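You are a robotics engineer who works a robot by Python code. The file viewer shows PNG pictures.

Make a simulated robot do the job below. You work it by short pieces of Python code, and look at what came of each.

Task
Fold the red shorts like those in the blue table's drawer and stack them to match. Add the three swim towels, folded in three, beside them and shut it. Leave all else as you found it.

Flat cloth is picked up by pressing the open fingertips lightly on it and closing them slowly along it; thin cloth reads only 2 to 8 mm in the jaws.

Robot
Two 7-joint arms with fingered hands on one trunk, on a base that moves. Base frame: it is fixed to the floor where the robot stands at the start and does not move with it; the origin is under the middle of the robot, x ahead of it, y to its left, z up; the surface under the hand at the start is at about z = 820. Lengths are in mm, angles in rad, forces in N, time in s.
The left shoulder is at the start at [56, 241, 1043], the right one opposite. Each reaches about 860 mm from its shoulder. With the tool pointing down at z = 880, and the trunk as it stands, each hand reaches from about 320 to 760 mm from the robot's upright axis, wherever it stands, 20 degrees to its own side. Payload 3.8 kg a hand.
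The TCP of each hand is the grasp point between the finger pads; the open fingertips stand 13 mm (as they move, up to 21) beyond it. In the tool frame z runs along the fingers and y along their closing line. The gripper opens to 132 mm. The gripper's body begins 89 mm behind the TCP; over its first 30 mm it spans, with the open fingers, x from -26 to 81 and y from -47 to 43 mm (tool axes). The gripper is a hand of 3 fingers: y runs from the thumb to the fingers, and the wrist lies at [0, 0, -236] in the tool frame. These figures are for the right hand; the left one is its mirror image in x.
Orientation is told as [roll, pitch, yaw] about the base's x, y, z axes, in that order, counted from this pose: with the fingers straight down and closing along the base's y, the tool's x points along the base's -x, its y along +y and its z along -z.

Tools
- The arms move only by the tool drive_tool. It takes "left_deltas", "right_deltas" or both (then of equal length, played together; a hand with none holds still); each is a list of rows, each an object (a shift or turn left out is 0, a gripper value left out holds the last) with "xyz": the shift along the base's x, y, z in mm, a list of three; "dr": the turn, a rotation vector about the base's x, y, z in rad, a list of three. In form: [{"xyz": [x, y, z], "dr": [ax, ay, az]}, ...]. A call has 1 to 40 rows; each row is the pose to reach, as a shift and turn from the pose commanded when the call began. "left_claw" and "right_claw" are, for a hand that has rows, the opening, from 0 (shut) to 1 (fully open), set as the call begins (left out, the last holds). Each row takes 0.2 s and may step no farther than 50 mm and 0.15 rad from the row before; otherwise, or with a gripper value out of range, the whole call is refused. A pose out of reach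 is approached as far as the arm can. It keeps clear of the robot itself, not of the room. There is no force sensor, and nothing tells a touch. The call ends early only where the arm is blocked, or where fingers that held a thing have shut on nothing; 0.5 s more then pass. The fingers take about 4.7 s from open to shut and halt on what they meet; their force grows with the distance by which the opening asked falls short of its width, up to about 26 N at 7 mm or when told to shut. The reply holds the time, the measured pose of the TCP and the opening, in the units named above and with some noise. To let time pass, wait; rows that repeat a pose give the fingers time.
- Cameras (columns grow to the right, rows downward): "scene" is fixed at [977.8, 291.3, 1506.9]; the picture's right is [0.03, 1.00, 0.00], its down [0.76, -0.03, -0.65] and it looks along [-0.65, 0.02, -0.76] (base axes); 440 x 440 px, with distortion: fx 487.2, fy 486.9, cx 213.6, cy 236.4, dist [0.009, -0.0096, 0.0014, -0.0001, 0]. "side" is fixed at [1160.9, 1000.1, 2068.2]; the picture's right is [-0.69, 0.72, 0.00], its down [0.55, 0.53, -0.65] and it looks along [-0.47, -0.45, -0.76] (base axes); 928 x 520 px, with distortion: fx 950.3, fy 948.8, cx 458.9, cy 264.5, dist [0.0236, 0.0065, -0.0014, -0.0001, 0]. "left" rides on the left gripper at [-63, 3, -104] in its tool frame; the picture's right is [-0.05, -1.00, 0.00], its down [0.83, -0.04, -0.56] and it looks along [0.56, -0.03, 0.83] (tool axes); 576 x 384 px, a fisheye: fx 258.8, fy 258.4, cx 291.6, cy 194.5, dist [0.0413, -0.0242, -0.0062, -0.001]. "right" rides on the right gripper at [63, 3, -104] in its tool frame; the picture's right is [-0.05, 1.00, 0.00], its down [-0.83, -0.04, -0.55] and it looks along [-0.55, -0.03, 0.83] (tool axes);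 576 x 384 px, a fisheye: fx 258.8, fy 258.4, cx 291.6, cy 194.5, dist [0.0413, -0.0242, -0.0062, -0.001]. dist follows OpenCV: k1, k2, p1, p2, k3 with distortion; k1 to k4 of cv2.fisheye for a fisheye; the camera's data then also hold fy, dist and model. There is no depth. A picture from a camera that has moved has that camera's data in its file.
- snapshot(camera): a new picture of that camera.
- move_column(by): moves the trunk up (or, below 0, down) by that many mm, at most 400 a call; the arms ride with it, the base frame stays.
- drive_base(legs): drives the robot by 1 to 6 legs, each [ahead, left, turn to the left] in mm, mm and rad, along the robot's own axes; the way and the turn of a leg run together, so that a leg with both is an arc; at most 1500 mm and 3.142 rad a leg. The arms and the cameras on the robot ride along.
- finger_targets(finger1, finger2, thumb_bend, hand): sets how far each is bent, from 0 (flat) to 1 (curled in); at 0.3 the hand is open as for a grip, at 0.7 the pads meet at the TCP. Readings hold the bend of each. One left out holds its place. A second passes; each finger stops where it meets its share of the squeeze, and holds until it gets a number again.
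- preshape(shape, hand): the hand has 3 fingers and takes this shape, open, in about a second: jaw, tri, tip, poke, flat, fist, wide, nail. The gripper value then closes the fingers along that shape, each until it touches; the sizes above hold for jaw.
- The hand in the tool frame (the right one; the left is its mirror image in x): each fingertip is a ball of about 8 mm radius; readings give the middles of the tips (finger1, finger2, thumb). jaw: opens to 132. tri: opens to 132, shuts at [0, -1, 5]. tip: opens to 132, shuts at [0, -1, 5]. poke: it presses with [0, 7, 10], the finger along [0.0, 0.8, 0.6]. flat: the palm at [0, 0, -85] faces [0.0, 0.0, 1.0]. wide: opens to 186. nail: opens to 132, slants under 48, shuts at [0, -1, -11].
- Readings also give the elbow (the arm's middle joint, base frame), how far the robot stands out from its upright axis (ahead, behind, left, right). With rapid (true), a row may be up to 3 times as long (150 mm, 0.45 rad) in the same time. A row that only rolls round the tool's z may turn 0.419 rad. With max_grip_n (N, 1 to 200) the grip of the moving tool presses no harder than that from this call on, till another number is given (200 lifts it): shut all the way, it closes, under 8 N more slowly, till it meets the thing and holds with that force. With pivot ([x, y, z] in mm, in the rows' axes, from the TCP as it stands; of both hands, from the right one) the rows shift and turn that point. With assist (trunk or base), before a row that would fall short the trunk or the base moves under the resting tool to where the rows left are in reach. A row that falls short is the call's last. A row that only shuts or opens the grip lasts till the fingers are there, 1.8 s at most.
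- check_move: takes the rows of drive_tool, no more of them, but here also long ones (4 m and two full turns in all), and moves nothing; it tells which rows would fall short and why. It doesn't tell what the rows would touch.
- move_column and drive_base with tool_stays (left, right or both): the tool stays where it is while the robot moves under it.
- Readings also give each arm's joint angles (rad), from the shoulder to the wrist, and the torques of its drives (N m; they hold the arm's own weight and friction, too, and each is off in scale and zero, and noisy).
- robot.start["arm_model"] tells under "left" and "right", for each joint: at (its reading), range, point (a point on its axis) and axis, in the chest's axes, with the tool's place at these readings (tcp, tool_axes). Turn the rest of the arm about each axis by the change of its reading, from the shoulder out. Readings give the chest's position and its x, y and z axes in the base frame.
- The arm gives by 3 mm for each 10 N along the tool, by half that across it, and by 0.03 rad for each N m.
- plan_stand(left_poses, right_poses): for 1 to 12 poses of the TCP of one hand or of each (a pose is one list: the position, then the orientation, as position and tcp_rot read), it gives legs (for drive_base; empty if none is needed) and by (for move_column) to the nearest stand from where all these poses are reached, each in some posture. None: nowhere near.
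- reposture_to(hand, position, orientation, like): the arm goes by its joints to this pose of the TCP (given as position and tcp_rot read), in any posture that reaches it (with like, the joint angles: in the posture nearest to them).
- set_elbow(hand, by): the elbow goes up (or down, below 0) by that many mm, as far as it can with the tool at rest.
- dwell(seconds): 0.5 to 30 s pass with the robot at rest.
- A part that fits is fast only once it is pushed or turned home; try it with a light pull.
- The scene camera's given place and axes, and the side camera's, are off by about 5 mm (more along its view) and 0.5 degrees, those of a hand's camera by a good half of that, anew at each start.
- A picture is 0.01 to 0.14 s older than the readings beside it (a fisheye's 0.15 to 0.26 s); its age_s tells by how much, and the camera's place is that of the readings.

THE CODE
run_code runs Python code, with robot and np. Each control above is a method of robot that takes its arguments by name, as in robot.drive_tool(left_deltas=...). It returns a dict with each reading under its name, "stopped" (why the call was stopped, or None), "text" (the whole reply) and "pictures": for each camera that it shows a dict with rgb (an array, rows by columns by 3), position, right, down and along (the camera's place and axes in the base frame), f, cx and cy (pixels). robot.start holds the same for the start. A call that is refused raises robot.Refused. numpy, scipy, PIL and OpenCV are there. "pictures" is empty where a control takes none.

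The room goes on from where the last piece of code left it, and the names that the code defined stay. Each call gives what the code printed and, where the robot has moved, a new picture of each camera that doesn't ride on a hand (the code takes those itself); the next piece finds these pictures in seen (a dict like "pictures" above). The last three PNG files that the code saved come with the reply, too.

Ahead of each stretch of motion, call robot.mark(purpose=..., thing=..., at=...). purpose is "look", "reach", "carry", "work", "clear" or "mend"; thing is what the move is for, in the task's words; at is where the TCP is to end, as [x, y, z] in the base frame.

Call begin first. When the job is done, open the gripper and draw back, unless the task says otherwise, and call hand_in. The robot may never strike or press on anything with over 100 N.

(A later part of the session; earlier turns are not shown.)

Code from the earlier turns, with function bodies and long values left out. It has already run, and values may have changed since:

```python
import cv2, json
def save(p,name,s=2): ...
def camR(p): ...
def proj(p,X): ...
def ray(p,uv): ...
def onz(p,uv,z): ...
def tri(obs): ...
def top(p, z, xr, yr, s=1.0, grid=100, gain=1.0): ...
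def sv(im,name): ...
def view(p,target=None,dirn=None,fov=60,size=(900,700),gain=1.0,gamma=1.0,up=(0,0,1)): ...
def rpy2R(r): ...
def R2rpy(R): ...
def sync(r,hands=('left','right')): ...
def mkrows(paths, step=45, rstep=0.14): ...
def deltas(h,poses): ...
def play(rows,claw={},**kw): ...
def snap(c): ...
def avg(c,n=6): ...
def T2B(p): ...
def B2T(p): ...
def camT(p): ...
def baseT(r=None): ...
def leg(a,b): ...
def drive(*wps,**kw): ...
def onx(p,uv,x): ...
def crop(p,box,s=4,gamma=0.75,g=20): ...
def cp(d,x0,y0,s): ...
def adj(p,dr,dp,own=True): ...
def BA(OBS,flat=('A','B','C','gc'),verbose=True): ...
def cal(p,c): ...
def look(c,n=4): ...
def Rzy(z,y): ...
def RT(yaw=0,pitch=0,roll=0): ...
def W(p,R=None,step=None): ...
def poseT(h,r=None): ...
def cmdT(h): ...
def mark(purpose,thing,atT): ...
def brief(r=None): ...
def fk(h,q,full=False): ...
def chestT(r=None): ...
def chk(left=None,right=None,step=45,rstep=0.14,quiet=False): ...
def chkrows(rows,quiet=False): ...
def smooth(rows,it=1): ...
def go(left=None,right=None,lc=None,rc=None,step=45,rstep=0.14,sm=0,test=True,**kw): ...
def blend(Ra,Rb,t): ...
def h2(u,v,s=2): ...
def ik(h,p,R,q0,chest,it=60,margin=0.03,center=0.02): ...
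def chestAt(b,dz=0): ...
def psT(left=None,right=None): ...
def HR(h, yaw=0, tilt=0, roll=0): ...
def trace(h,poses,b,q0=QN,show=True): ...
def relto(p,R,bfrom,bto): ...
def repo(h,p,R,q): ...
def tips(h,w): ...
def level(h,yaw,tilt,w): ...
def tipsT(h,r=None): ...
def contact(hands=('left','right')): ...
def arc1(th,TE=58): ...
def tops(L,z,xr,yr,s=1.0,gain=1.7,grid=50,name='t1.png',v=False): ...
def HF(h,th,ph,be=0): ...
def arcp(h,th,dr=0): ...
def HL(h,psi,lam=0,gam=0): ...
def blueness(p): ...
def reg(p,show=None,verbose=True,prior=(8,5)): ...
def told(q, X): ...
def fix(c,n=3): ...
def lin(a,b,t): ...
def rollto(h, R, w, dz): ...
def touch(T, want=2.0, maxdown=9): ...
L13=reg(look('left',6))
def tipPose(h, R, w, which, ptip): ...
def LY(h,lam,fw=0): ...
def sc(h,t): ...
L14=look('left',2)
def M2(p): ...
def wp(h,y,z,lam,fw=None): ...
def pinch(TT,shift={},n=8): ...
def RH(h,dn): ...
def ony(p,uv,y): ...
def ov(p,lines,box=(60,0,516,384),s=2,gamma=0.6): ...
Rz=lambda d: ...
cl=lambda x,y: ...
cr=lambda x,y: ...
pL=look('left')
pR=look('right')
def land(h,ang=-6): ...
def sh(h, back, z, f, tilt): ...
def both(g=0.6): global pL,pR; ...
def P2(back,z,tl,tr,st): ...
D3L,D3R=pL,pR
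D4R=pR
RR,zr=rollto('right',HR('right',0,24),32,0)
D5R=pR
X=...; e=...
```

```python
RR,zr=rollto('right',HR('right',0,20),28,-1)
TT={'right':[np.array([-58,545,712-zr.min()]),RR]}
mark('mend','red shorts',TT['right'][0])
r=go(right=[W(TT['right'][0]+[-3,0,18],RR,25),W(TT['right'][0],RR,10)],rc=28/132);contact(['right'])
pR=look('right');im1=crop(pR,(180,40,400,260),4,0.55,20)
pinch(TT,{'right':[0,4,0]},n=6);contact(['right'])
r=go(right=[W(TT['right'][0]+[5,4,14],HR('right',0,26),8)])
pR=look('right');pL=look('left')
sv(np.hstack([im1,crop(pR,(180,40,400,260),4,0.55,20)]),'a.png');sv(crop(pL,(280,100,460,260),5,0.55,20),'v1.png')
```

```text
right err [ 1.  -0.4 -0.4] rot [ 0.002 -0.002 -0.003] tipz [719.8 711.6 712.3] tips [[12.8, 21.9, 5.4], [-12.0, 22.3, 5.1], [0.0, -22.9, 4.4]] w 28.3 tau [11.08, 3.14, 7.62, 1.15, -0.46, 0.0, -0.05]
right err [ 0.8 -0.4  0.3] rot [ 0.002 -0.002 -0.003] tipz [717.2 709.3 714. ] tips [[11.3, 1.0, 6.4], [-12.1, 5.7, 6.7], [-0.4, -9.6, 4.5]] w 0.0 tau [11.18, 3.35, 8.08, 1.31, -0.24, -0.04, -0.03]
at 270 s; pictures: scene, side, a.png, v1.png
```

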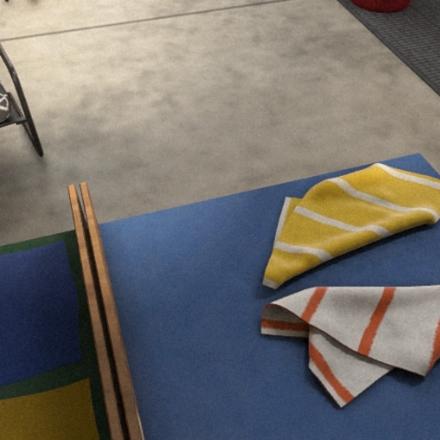

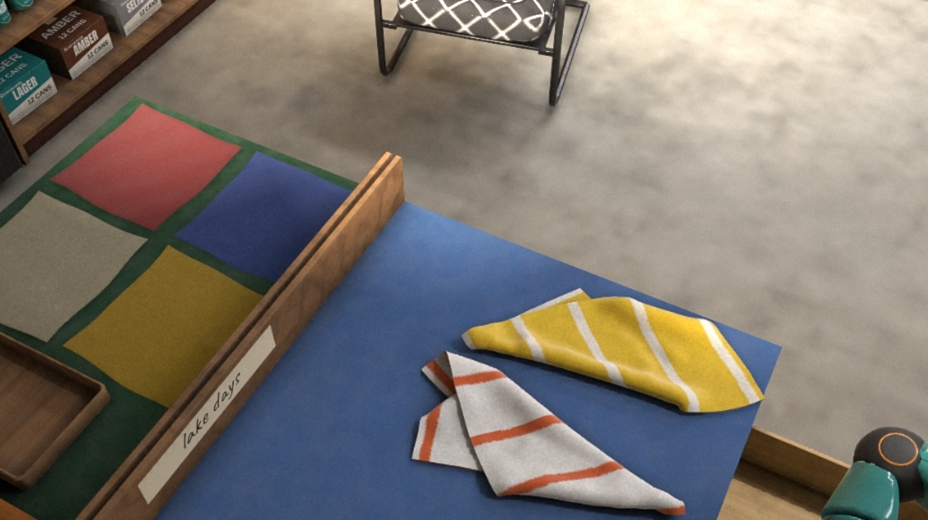

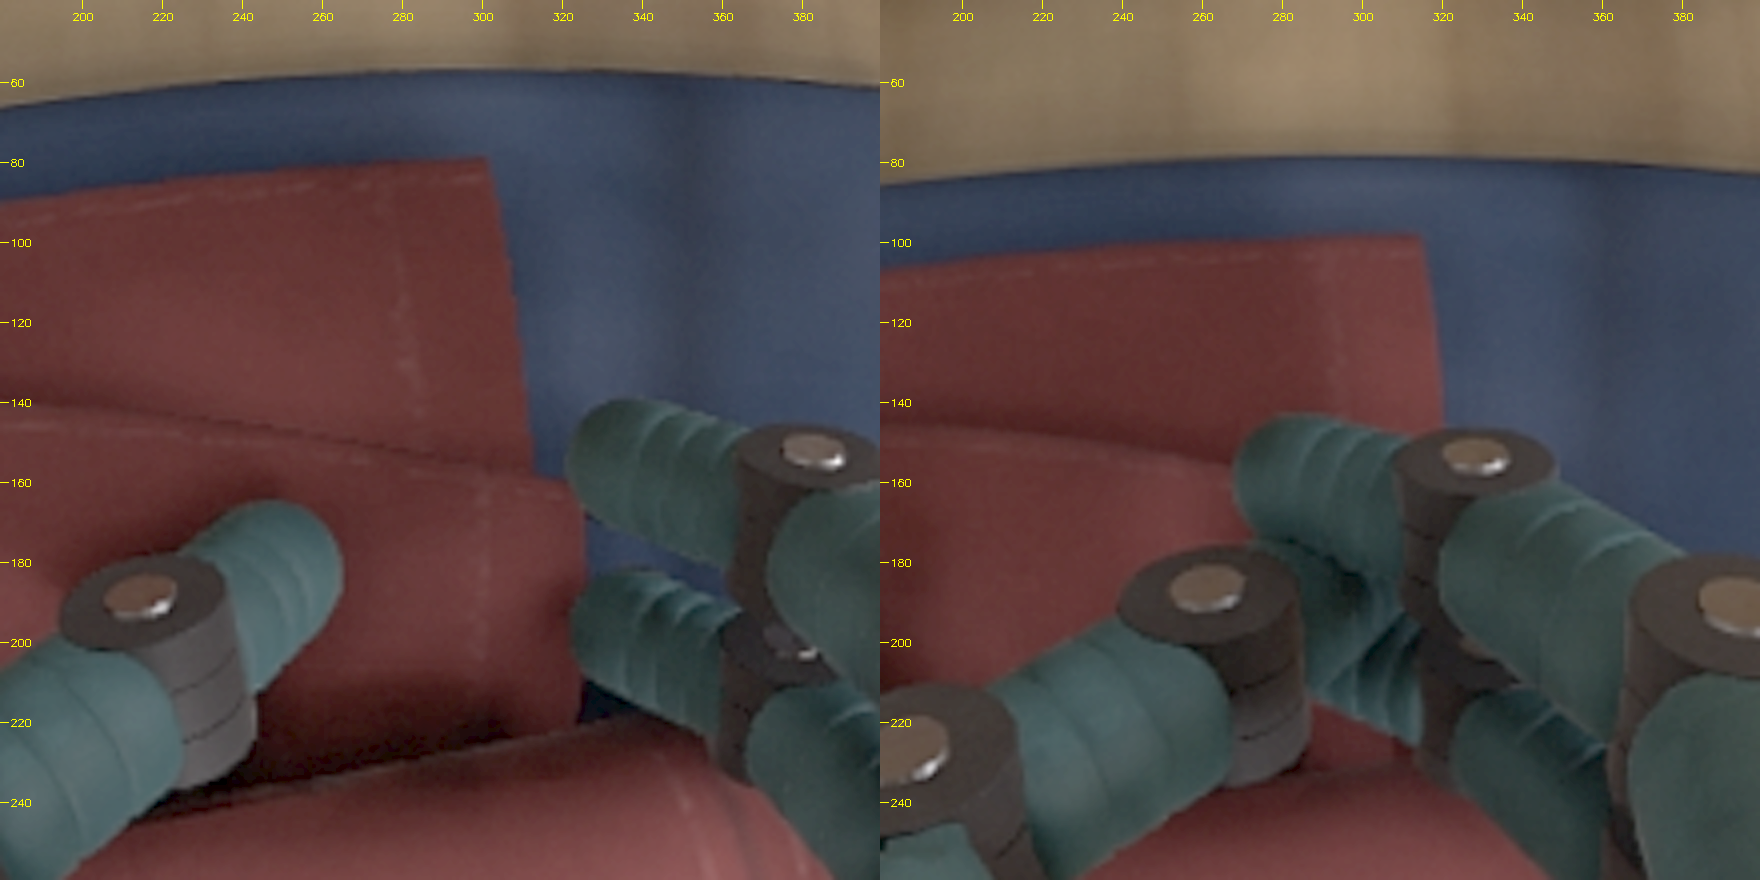

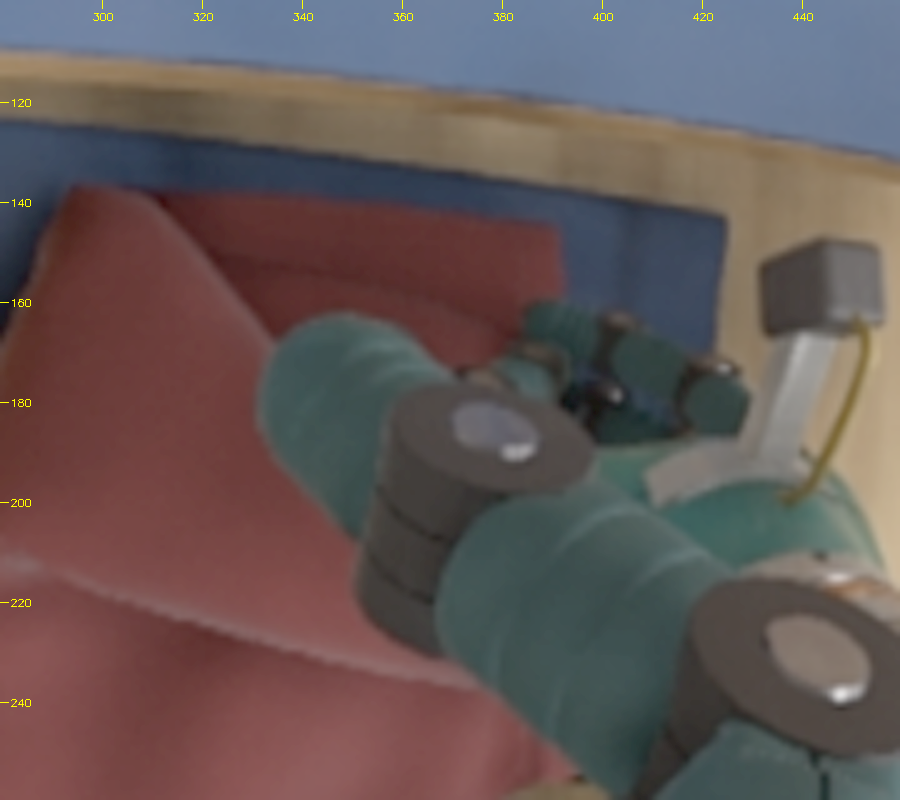

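```python
RR,zr=rollto('right',HR('right',0,20),30,-1)
TT={'right':[np.array([-58,538,705.5-zr.min()]),RR]}
mark('mend','red shorts',TT['right'][0])
p0=cmdT('right')[0]
play({'right':[W(lin(p0,TT['right'][0]+[0,0,20],(i+1)/5),blend(cmdT('right')[1],RR,(i+1)/5)) for i in range(5)]+[W(TT['right'][0]+[0,0,9],RR),W(TT['right'][0],RR)]},{'right':30/132});contact(['right'])
pR=look('right');im1=crop(pR,(180,40,400,260),4,0.55,20)
pinch(TT,{'right':[0,7,1]},n=6);contact(['right'])
r=go(right=[W(TT['right'][0]+[5,7,16],HR('right',0,26),8)])
pR=look('right');pL=look('left')
sv(np.hstack([im1,crop(pR,(180,40,400,260),4,0.55,20)]),'a.png');sv(crop(pL,(280,100,460,260),5,0.55,20),'v1.png')
```

```text
right err [0.8 1.3 2.7] rot [ 0.004 -0.005 -0.   ] tipz [716.4 708.2 709.3] tips [[12.2, 22.6, 5.1], [-12.5, 23.0, 4.8], [0.2, -22.6, 4.3]] w 29.4 tau [9.77, 3.54, 5.48, 1.12, 0.12, 0.19, -0.05]
right err [ 1.1 -0.1  2.1] rot [-0.    -0.004 -0.002] tipz [714.7 705.4 711.6] tips [[12.2, 2.2, 5.6], [-12.5, 10.2, 7.1], [1.2, -10.3, 3.7]] w 0.0 tau [10.63, 2.08, 6.34, 0.68, -0.17, -0.37, 0.02]
at 275 s; pictures: scene, side, a.png, v1.png
```

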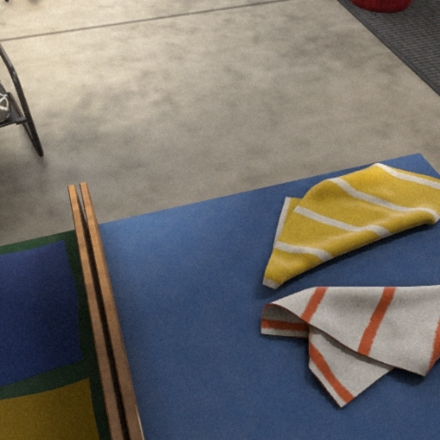

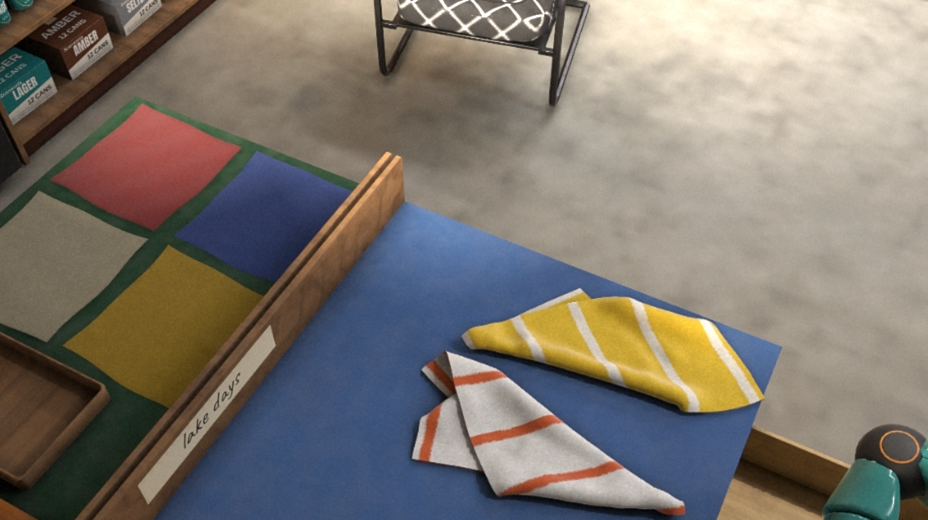

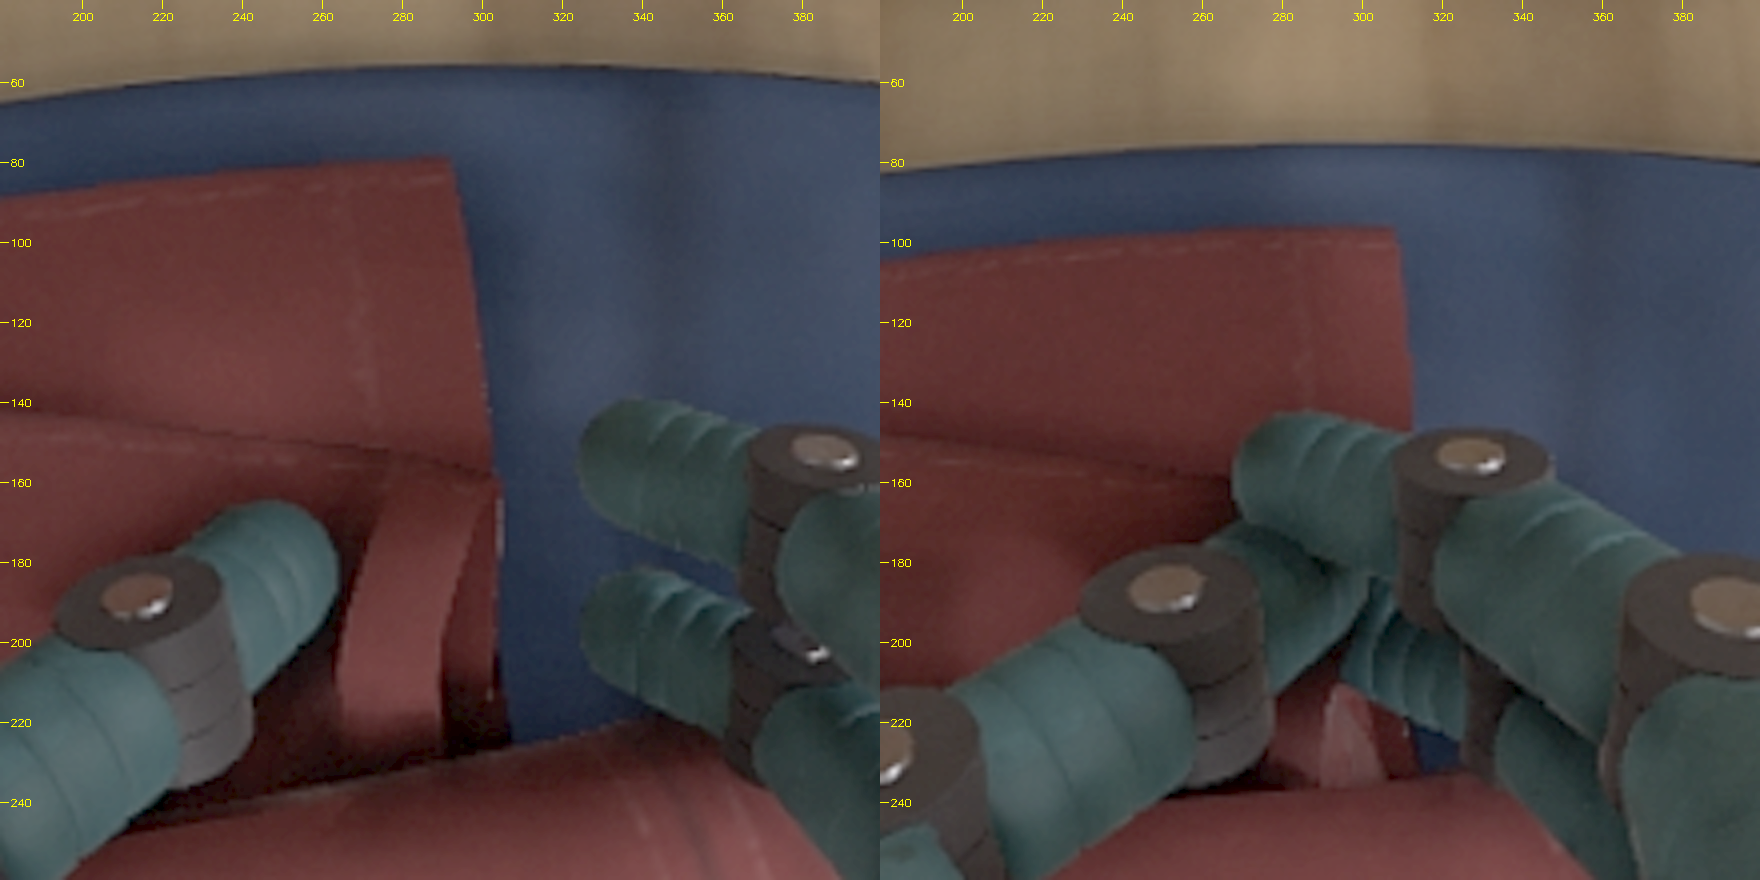

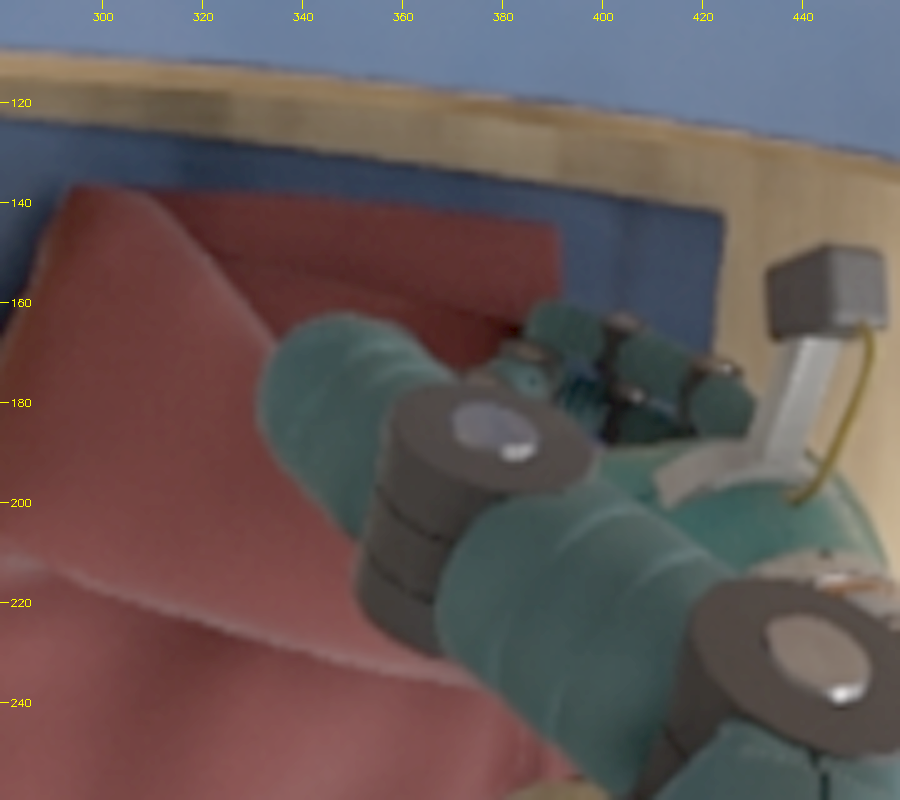

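```python
contact(['right'])
r=go(right=[W(TT['right'][0]+[36,7,14],HR('right',0,38),12)]);contact(['right'])
pR=look('right');pL=look('left')
sv(np.hstack([crop(pR,(180,80,400,300),4,0.55,20),cv2.resize(crop(pL,(290,100,450,260),5,0.55,20),(880,880))]),'a.png')
```

```text
right err [ 0.5 -0.4 -0.1] rot [0.002 0.002 0.001] tipz [729.5 718.5 725.8] tips [[12.2, -3.3, 4.6], [-11.8, 5.1, 5.2], [-0.7, -4.6, 2.5]] w 0.0 tau [11.82, 3.35, 8.47, 1.01, -0.82, 0.08, -0.15]
right err [ 0.3  0.2 -0.1] rot [ 0.    -0.002  0.001] tipz [730.2 714.9 723.9] tips [[12.2, -3.3, 4.6], [-11.8, 5.1, 5.2], [-0.7, -4.6, 2.5]] w 0.0 tau [11.2, 4.12, 8.19, 0.98, -0.96, 0.33, -0.03]
at 276 s; pictures: scene, side, a.png
```

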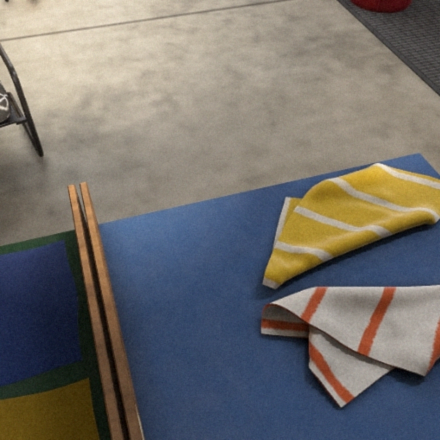

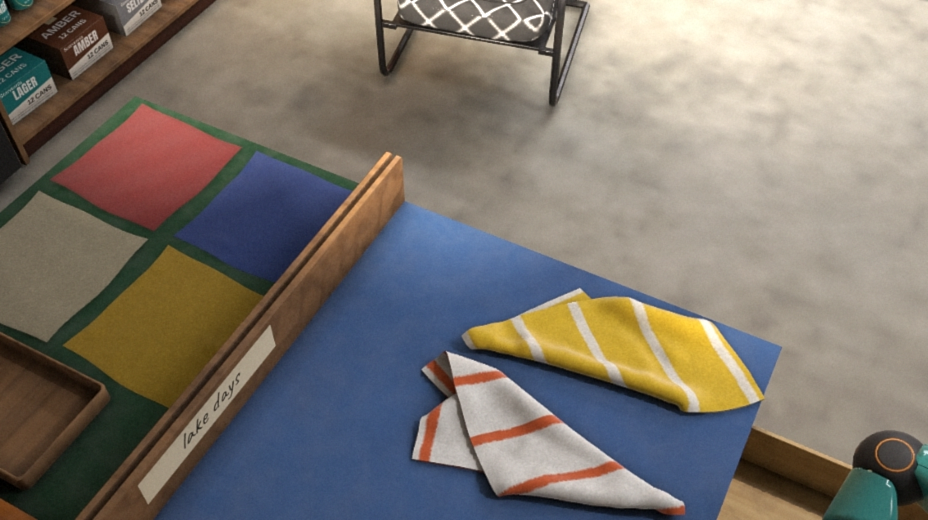

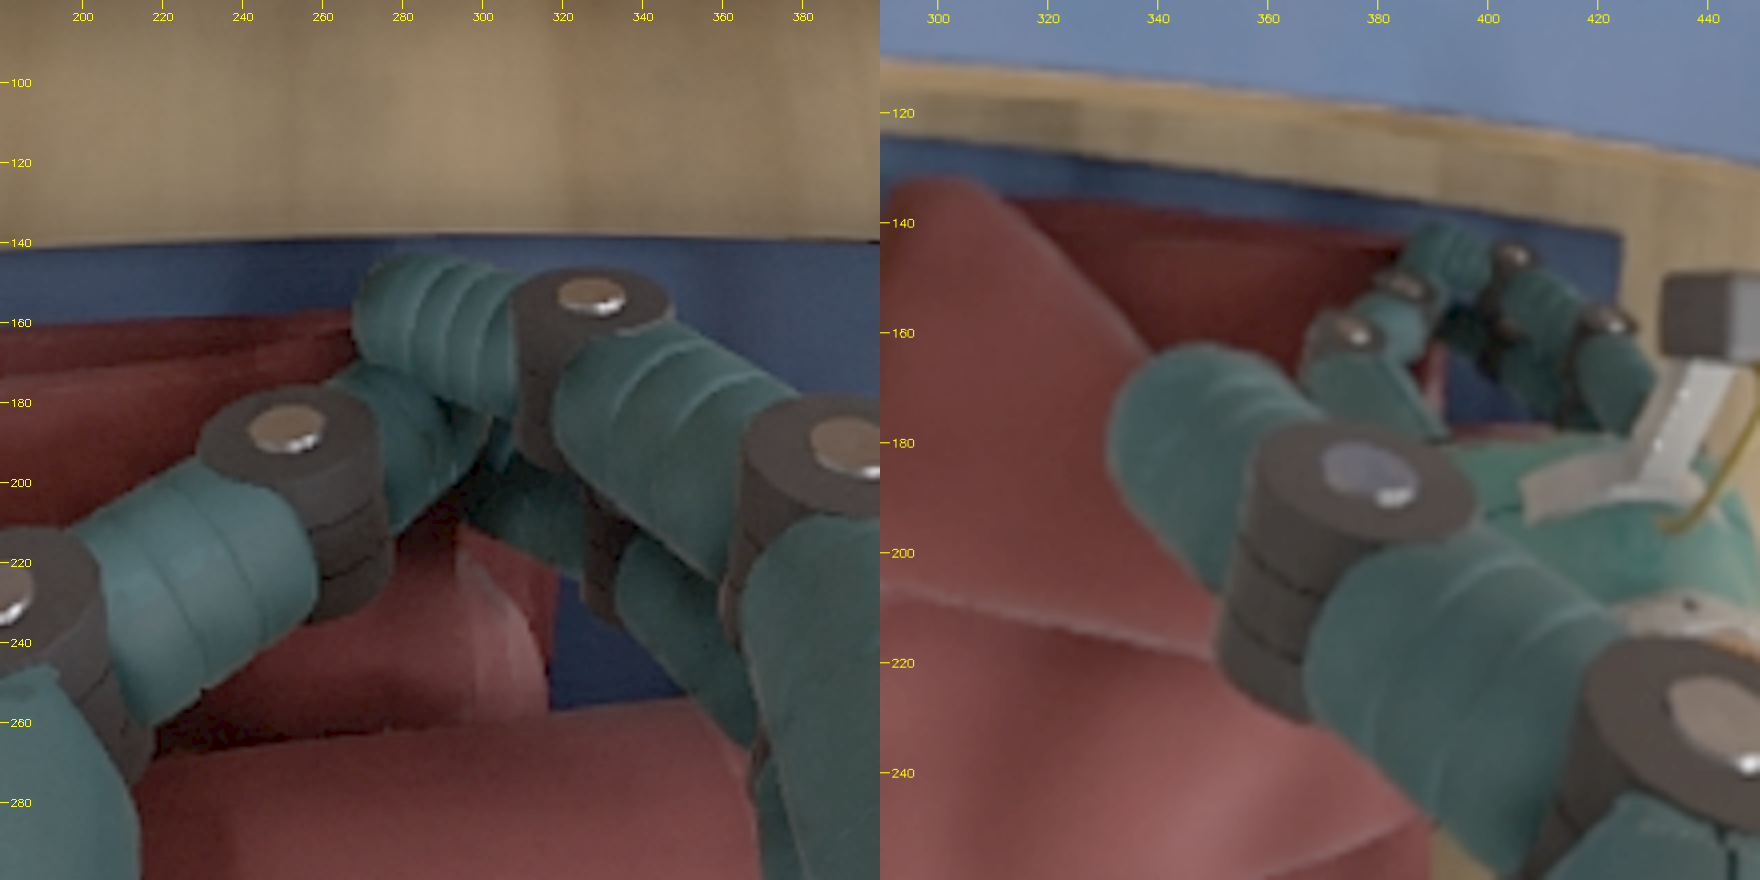

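```python
pr,Rr=cmdT('right')
mark('mend','red shorts',[-140,535,760])
play({'right':[W(pr+[0,-2*(i+1),0],Rr) for i in range(4)]},{'right':0.33})
r=go(right=[W(pr+[-25,-10,45],HR('right',10,30),25),W([-140,525,815],HL('right',90,8,0))]);brief();both()
D6R=pR
tops([pL,pR],725,(-330,40),(420,780),s=2.1,gain=1.7)
```

```text
t 280.8 stopped None baseT [-5.71618e+02  5.54103e+02 -5.00000e-03] trunk [-342.0, 139.0] out [520.0, 280.0, 510.0, 380.0]
left [-78.8 700.1 979.3] z [ 0.5   0.   -0.87] y [0. 1. 0.] w 39.1 bend [0.58, 0.58, 0.59] q [2.599, 1.335, -1.635, 2.255, -1.59, 1.372, -0.094] elb [-275.  988. 1208.]
right [-139.3  524.7  815.3] z [ 0.13 -0.   -0.99] y [0.99 0.   0.13] w 44.4 bend [0.57, 0.57, 0.57] q [2.136, 0.846, -1.463, 2.07, -1.616, 1.426, -1.447] elb [-170.  230. 1095.]
at 281 s; pictures: scene, side, a.png, t1.png
```

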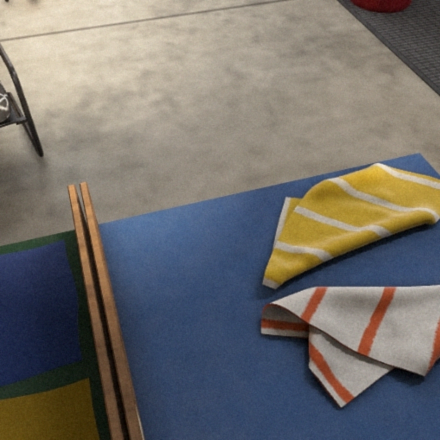

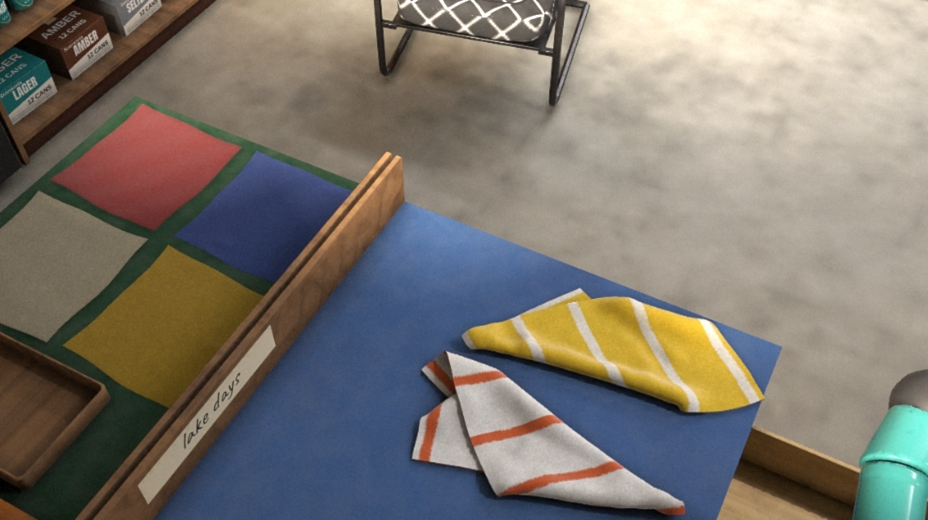

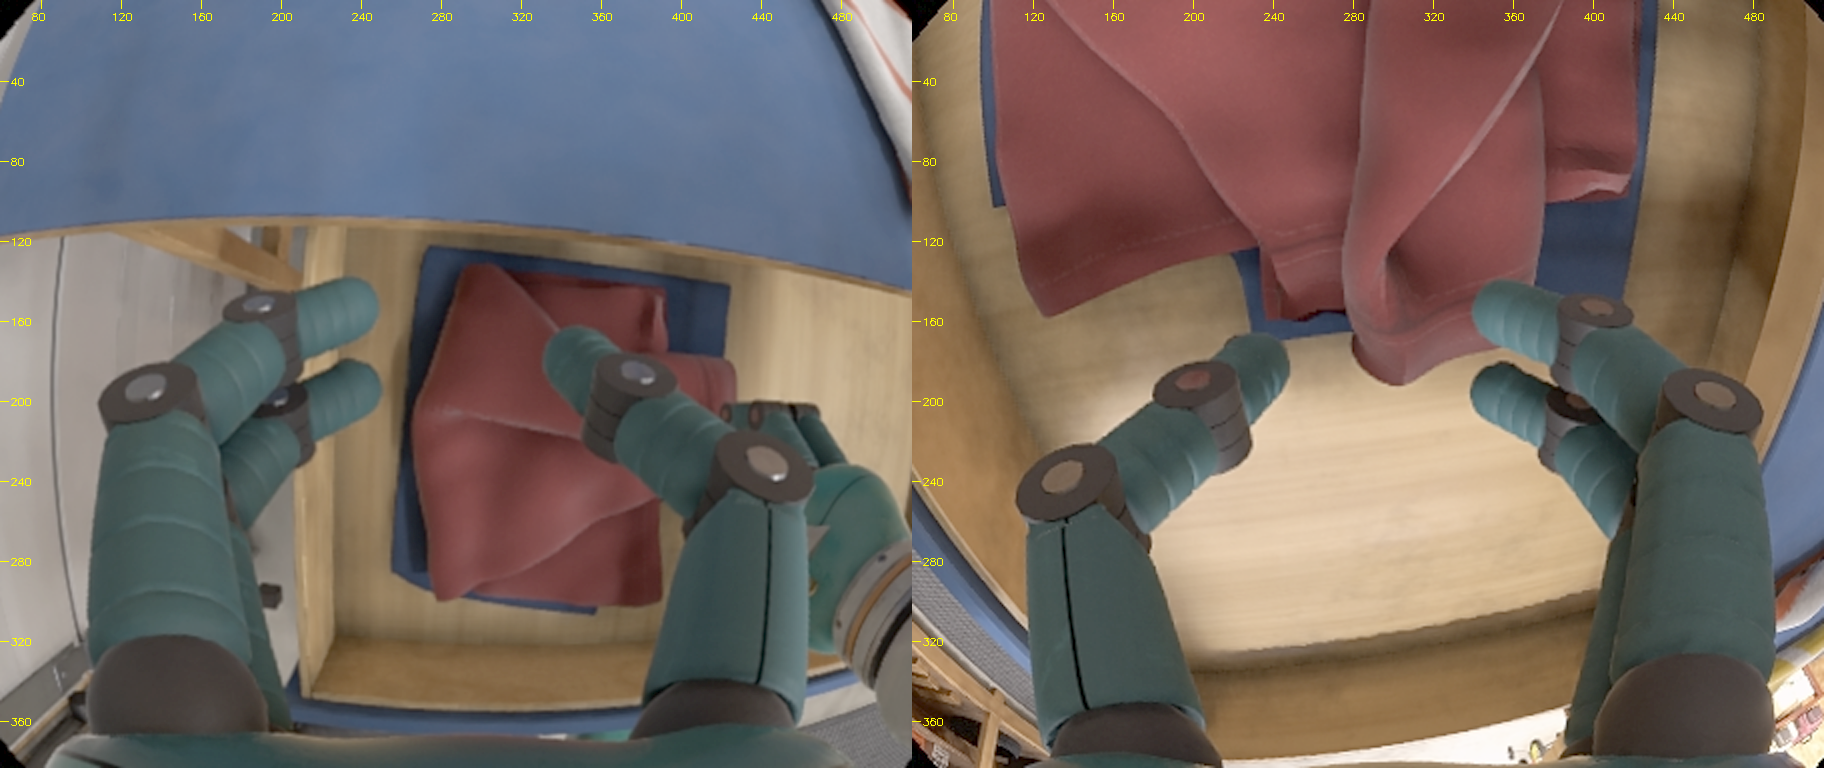

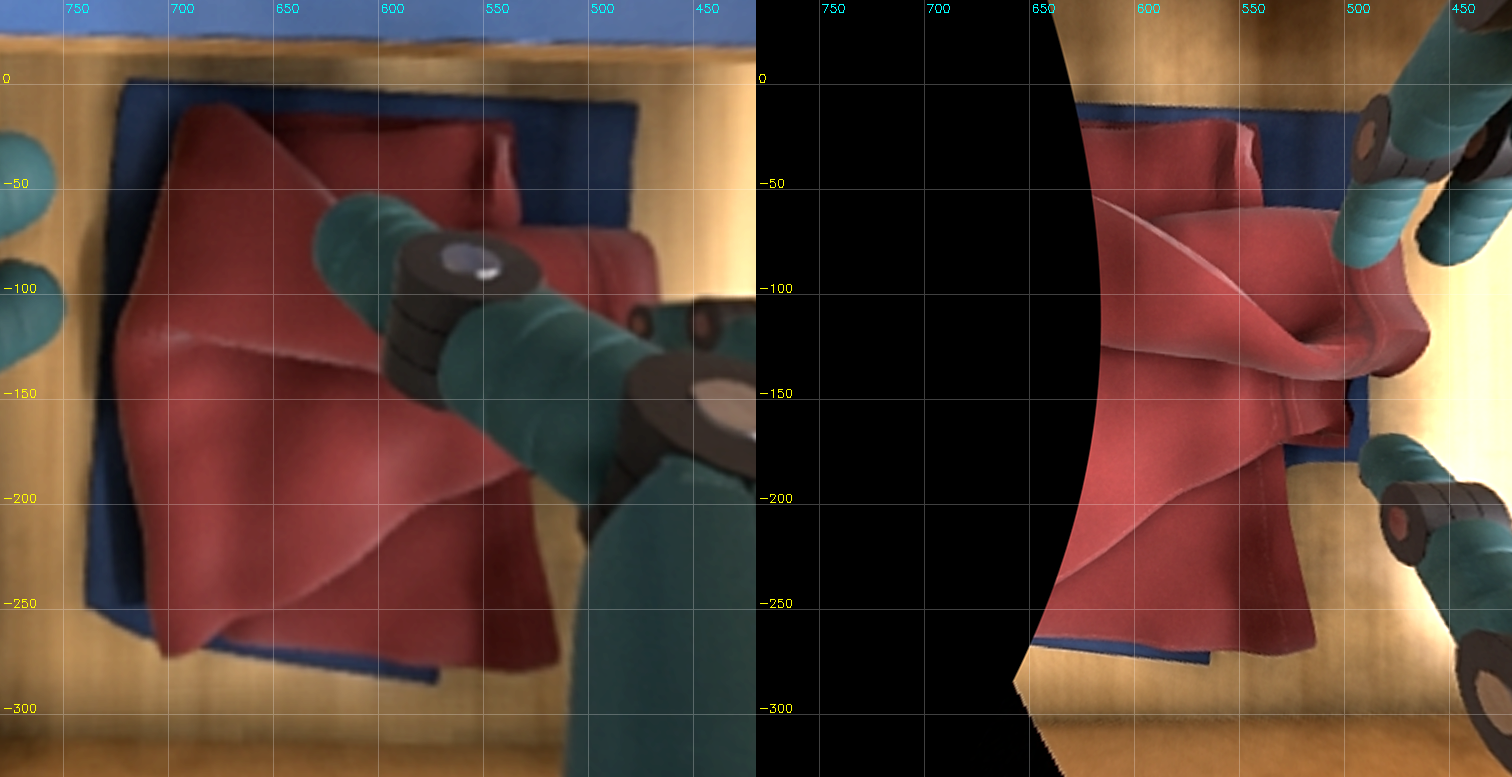

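```python
for z in (735,745): print(z,[onz(D6R,cr(*u),z).round()[0,:2] for u in ((1343,260),(1388,250),(1352,345),(1400,383),(1440,180),(1352,180))])
RR=HL('right',90,0,0)
TT={'right':[np.array([-130,530,738.]),RR]}
mark('mend','red shorts',TT['right'][0])
r=go(right=[W(TT['right'][0]+[0,0,25],RR,30),W(TT['right'][0],RR,13)]);contact(['right'])
pR=look('right');pL=look('left')
sv(np.hstack([crop(pR,(180,60,400,280),4,0.55,20),cv2.resize(crop(pL,(310,130,470,290),5,0.55,20),(880,880))]),'a.png')
```

```text
735 [array([-140.,  523.]), array([-124.,  525.]), array([-139.,  487.]), array([-121.,  467.]), array([-104.,  550.]), array([-135.,  552.])]
745 [array([-141.,  527.]), array([-125.,  529.]), array([-140.,  493.]), array([-122.,  473.]), array([-106.,  552.]), array([-136.,  554.])]
right err [0.6 0.1 0.2] rot [0.    0.    0.002] tipz [725.2 725.3 725.4] tips [[11.8, 29.6, 5.0], [-11.7, 30.3, 4.9], [-0.4, -31.2, 4.8]] w 44.4 tau [11.92, 3.11, 7.72, 0.72, -0.1, 0.01, 0.0]
at 282 s; pictures: scene, side, a.png
```

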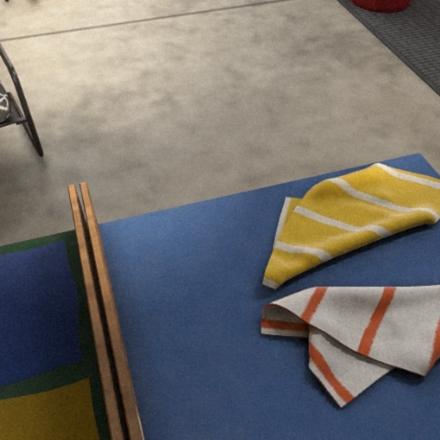

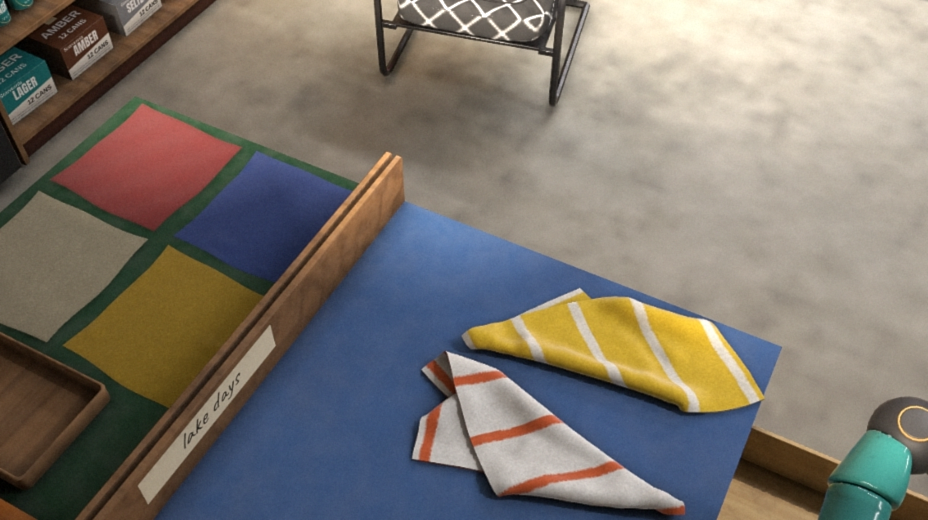

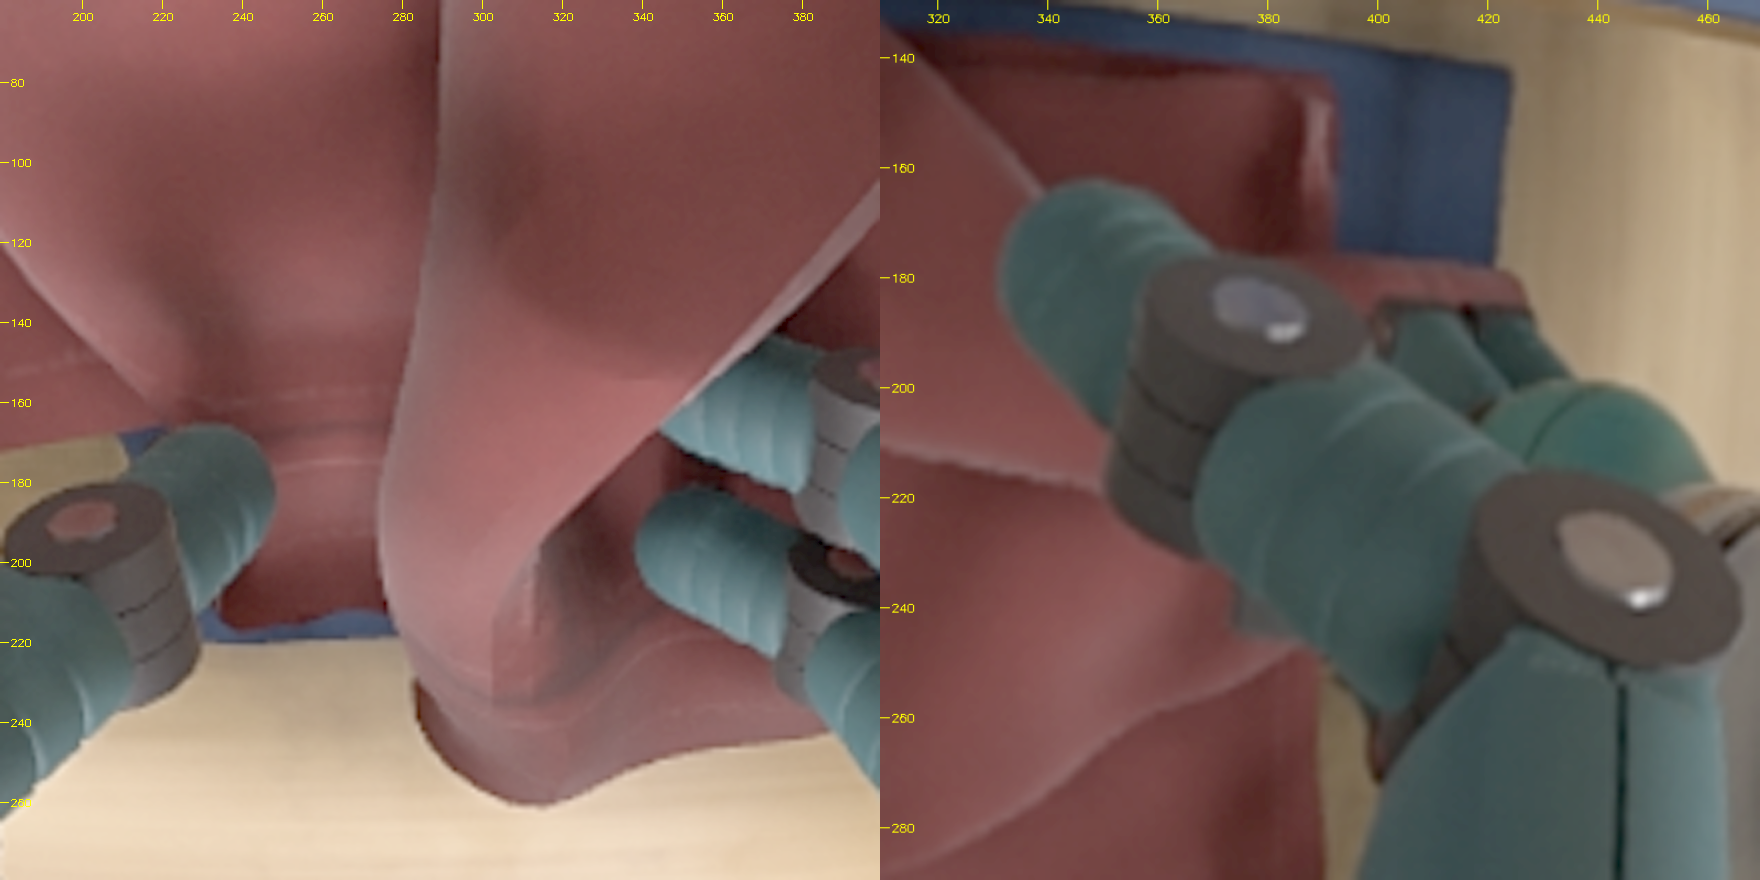

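```python
pinch(TT,{'right':[0,0,0]},n=8);contact(['right'])
mark('mend','red shorts',[-25,535,755])
r=go(right=[W([-110,531,768],HL('right',90,12,0),18),W([-65,533,775],HL('right',90,28,0),20),W([-30,535,760],HL('right',90,40,0),18)],sm=1);brief();both()
tops([pL,pR],725,(-330,40),(420,780),s=2.1,gain=1.7)
```

```text
right err [0.7 0.  0.6] rot [ 0.    -0.002  0.002] tipz [723.7 723.1 725.4] tips [[12.0, 10.1, 6.9], [-11.6, 9.2, 7.5], [0.0, -4.2, 5.2]] w 0.0 tau [10.71, 3.22, 7.27, 0.65, 0.23, -0.06, -0.05]
t 288.4 stopped None baseT [-5.71618e+02  5.54103e+02 -5.00000e-03] trunk [-342.0, 139.0] out [560.0, 280.0, 510.0, 360.0]
left [-78.9 700.1 979.4] z [ 0.5  -0.   -0.87] y [0. 1. 0.] w 39.1 bend [0.58, 0.58, 0.59] q [2.597, 1.335, -1.637, 2.255, -1.592, 1.37, -0.094] elb [-275.  988. 1209.]
right [-29.4 534.8 760.3] z [ 0.65  0.   -0.76] y [ 0.76 -0.    0.65] w 0.0 bend [0.68, 0.68, 0.7] q [2.044, 0.724, -1.693, 2.025, -2.4, 1.407, -1.192] elb [-159.  258. 1051.]
at 288 s; pictures: scene, side, a.png, t1.png
```

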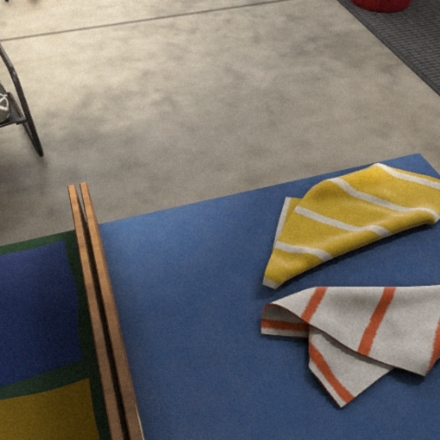

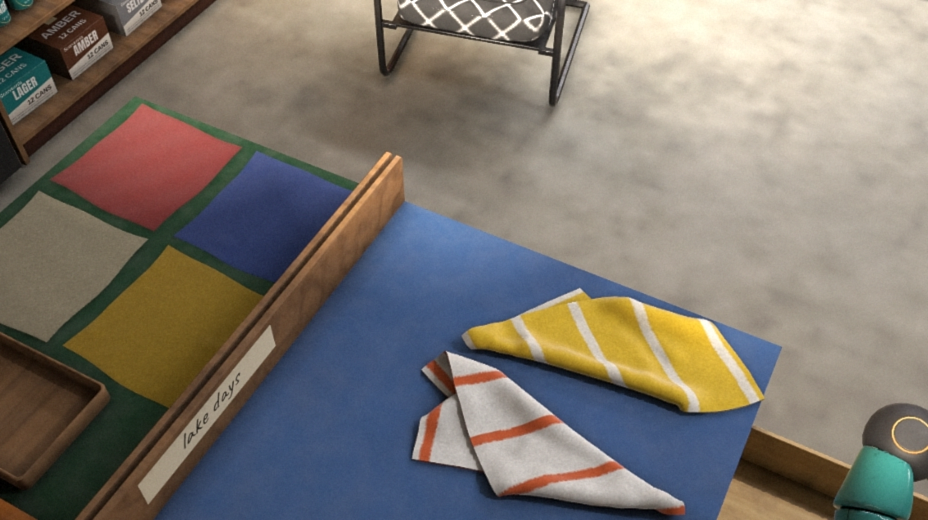

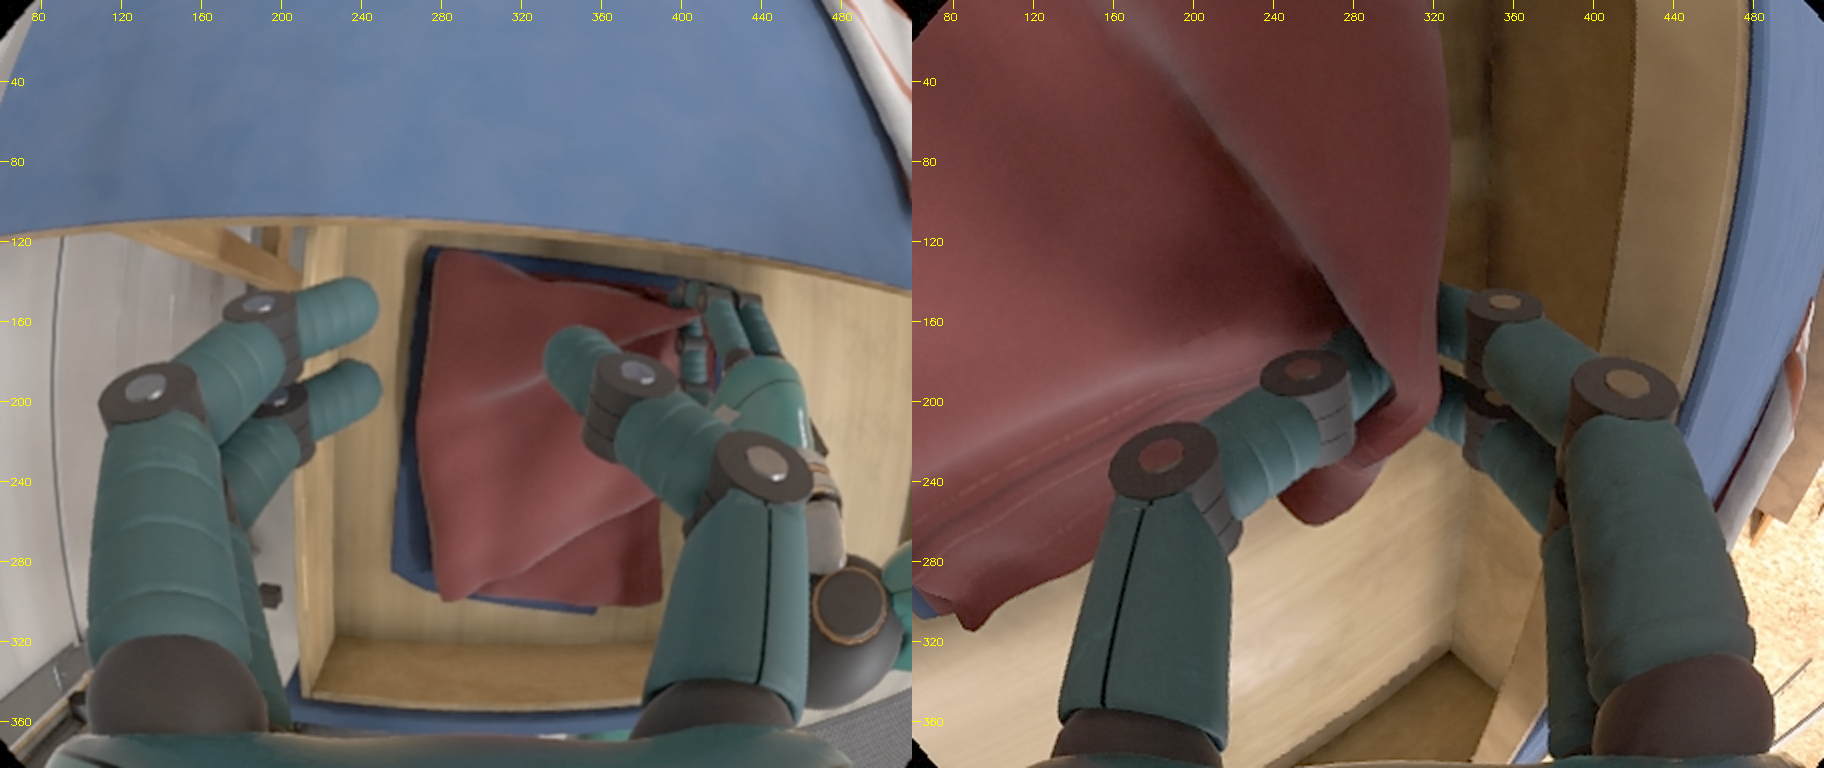

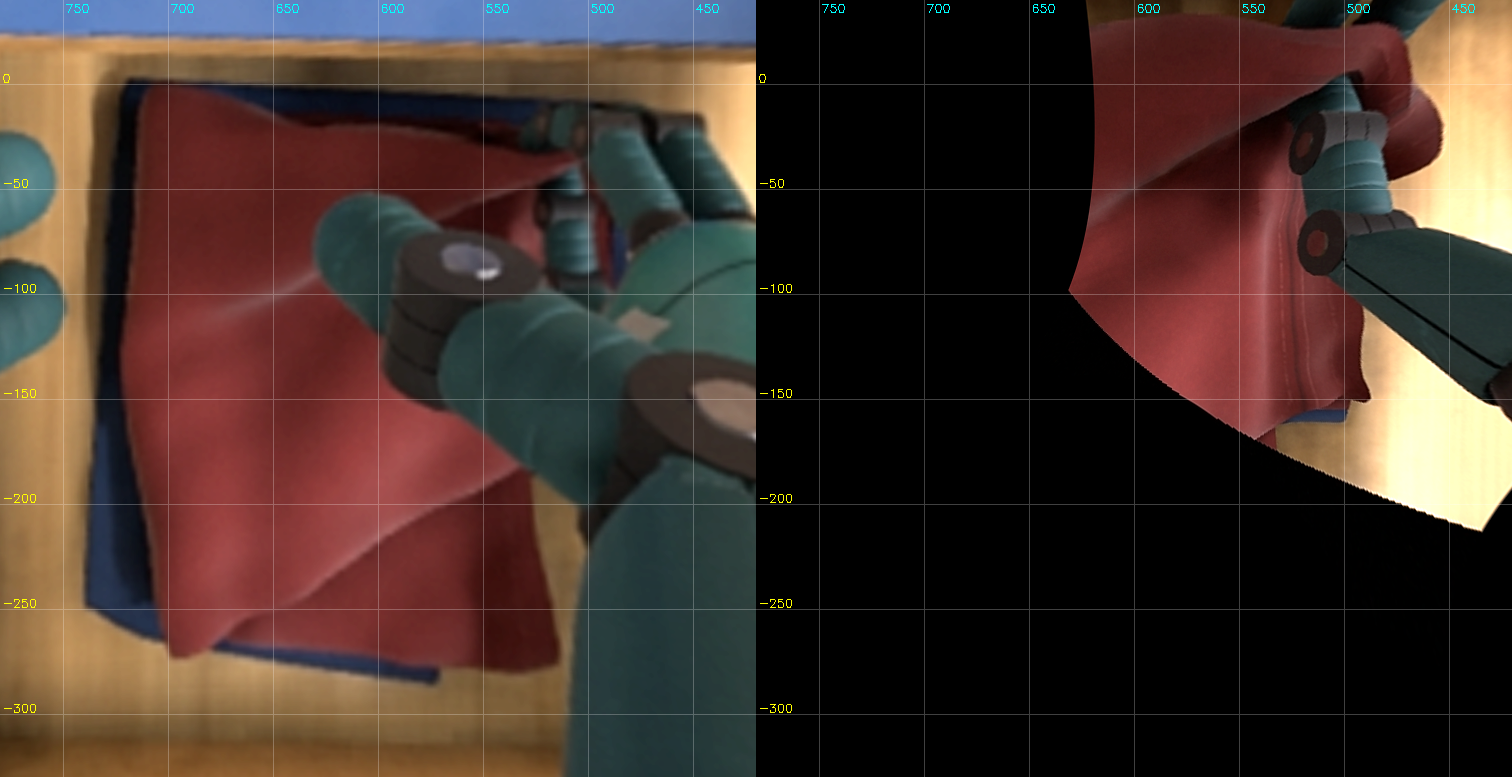

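```python
RR=HL('right',90,45,0)
r=go(right=[W([-15,533,752],RR,10),W([-15,531,740],RR,10)]);contact(['right'])
pR=look('right');im1=crop(pR,(140,80,420,330),3,0.55,20)
play({'right':[W([-15,531,740],RR)]*4},{'right':0.17});contact(['right'])
pR=look('right');pL=look('left')
sv(np.hstack([im1,crop(pR,(140,80,420,330),3,0.55,20)]),'a.png');sv(crop(pL,(250,100,470,330),4,0.55,20),'v1.png')
```

```text
right err [0.2 0.2 0.2] rot [-0.001 -0.001  0.001] tipz [734.5 735.  727. ] tips [[12.0, 10.1, 6.9], [-12.0, 10.8, 6.8], [0.5, -4.0, 3.4]] w 0.0 tau [11.09, 4.31, 6.71, 0.07, -0.74, 0.46, 0.07]
right err [ 0.3 -0.1  0.1] rot [-0.001 -0.001  0.001] tipz [739.2 738.8 720.1] tips [[12.1, 13.9, 3.9], [-12.7, 14.1, 4.6], [-0.3, -14.4, 2.6]] w 16.3 tau [10.92, 2.8, 7.47, 0.56, -0.68, 0.22, -0.02]
at 292 s; pictures: scene, side, a.png, v1.png
```

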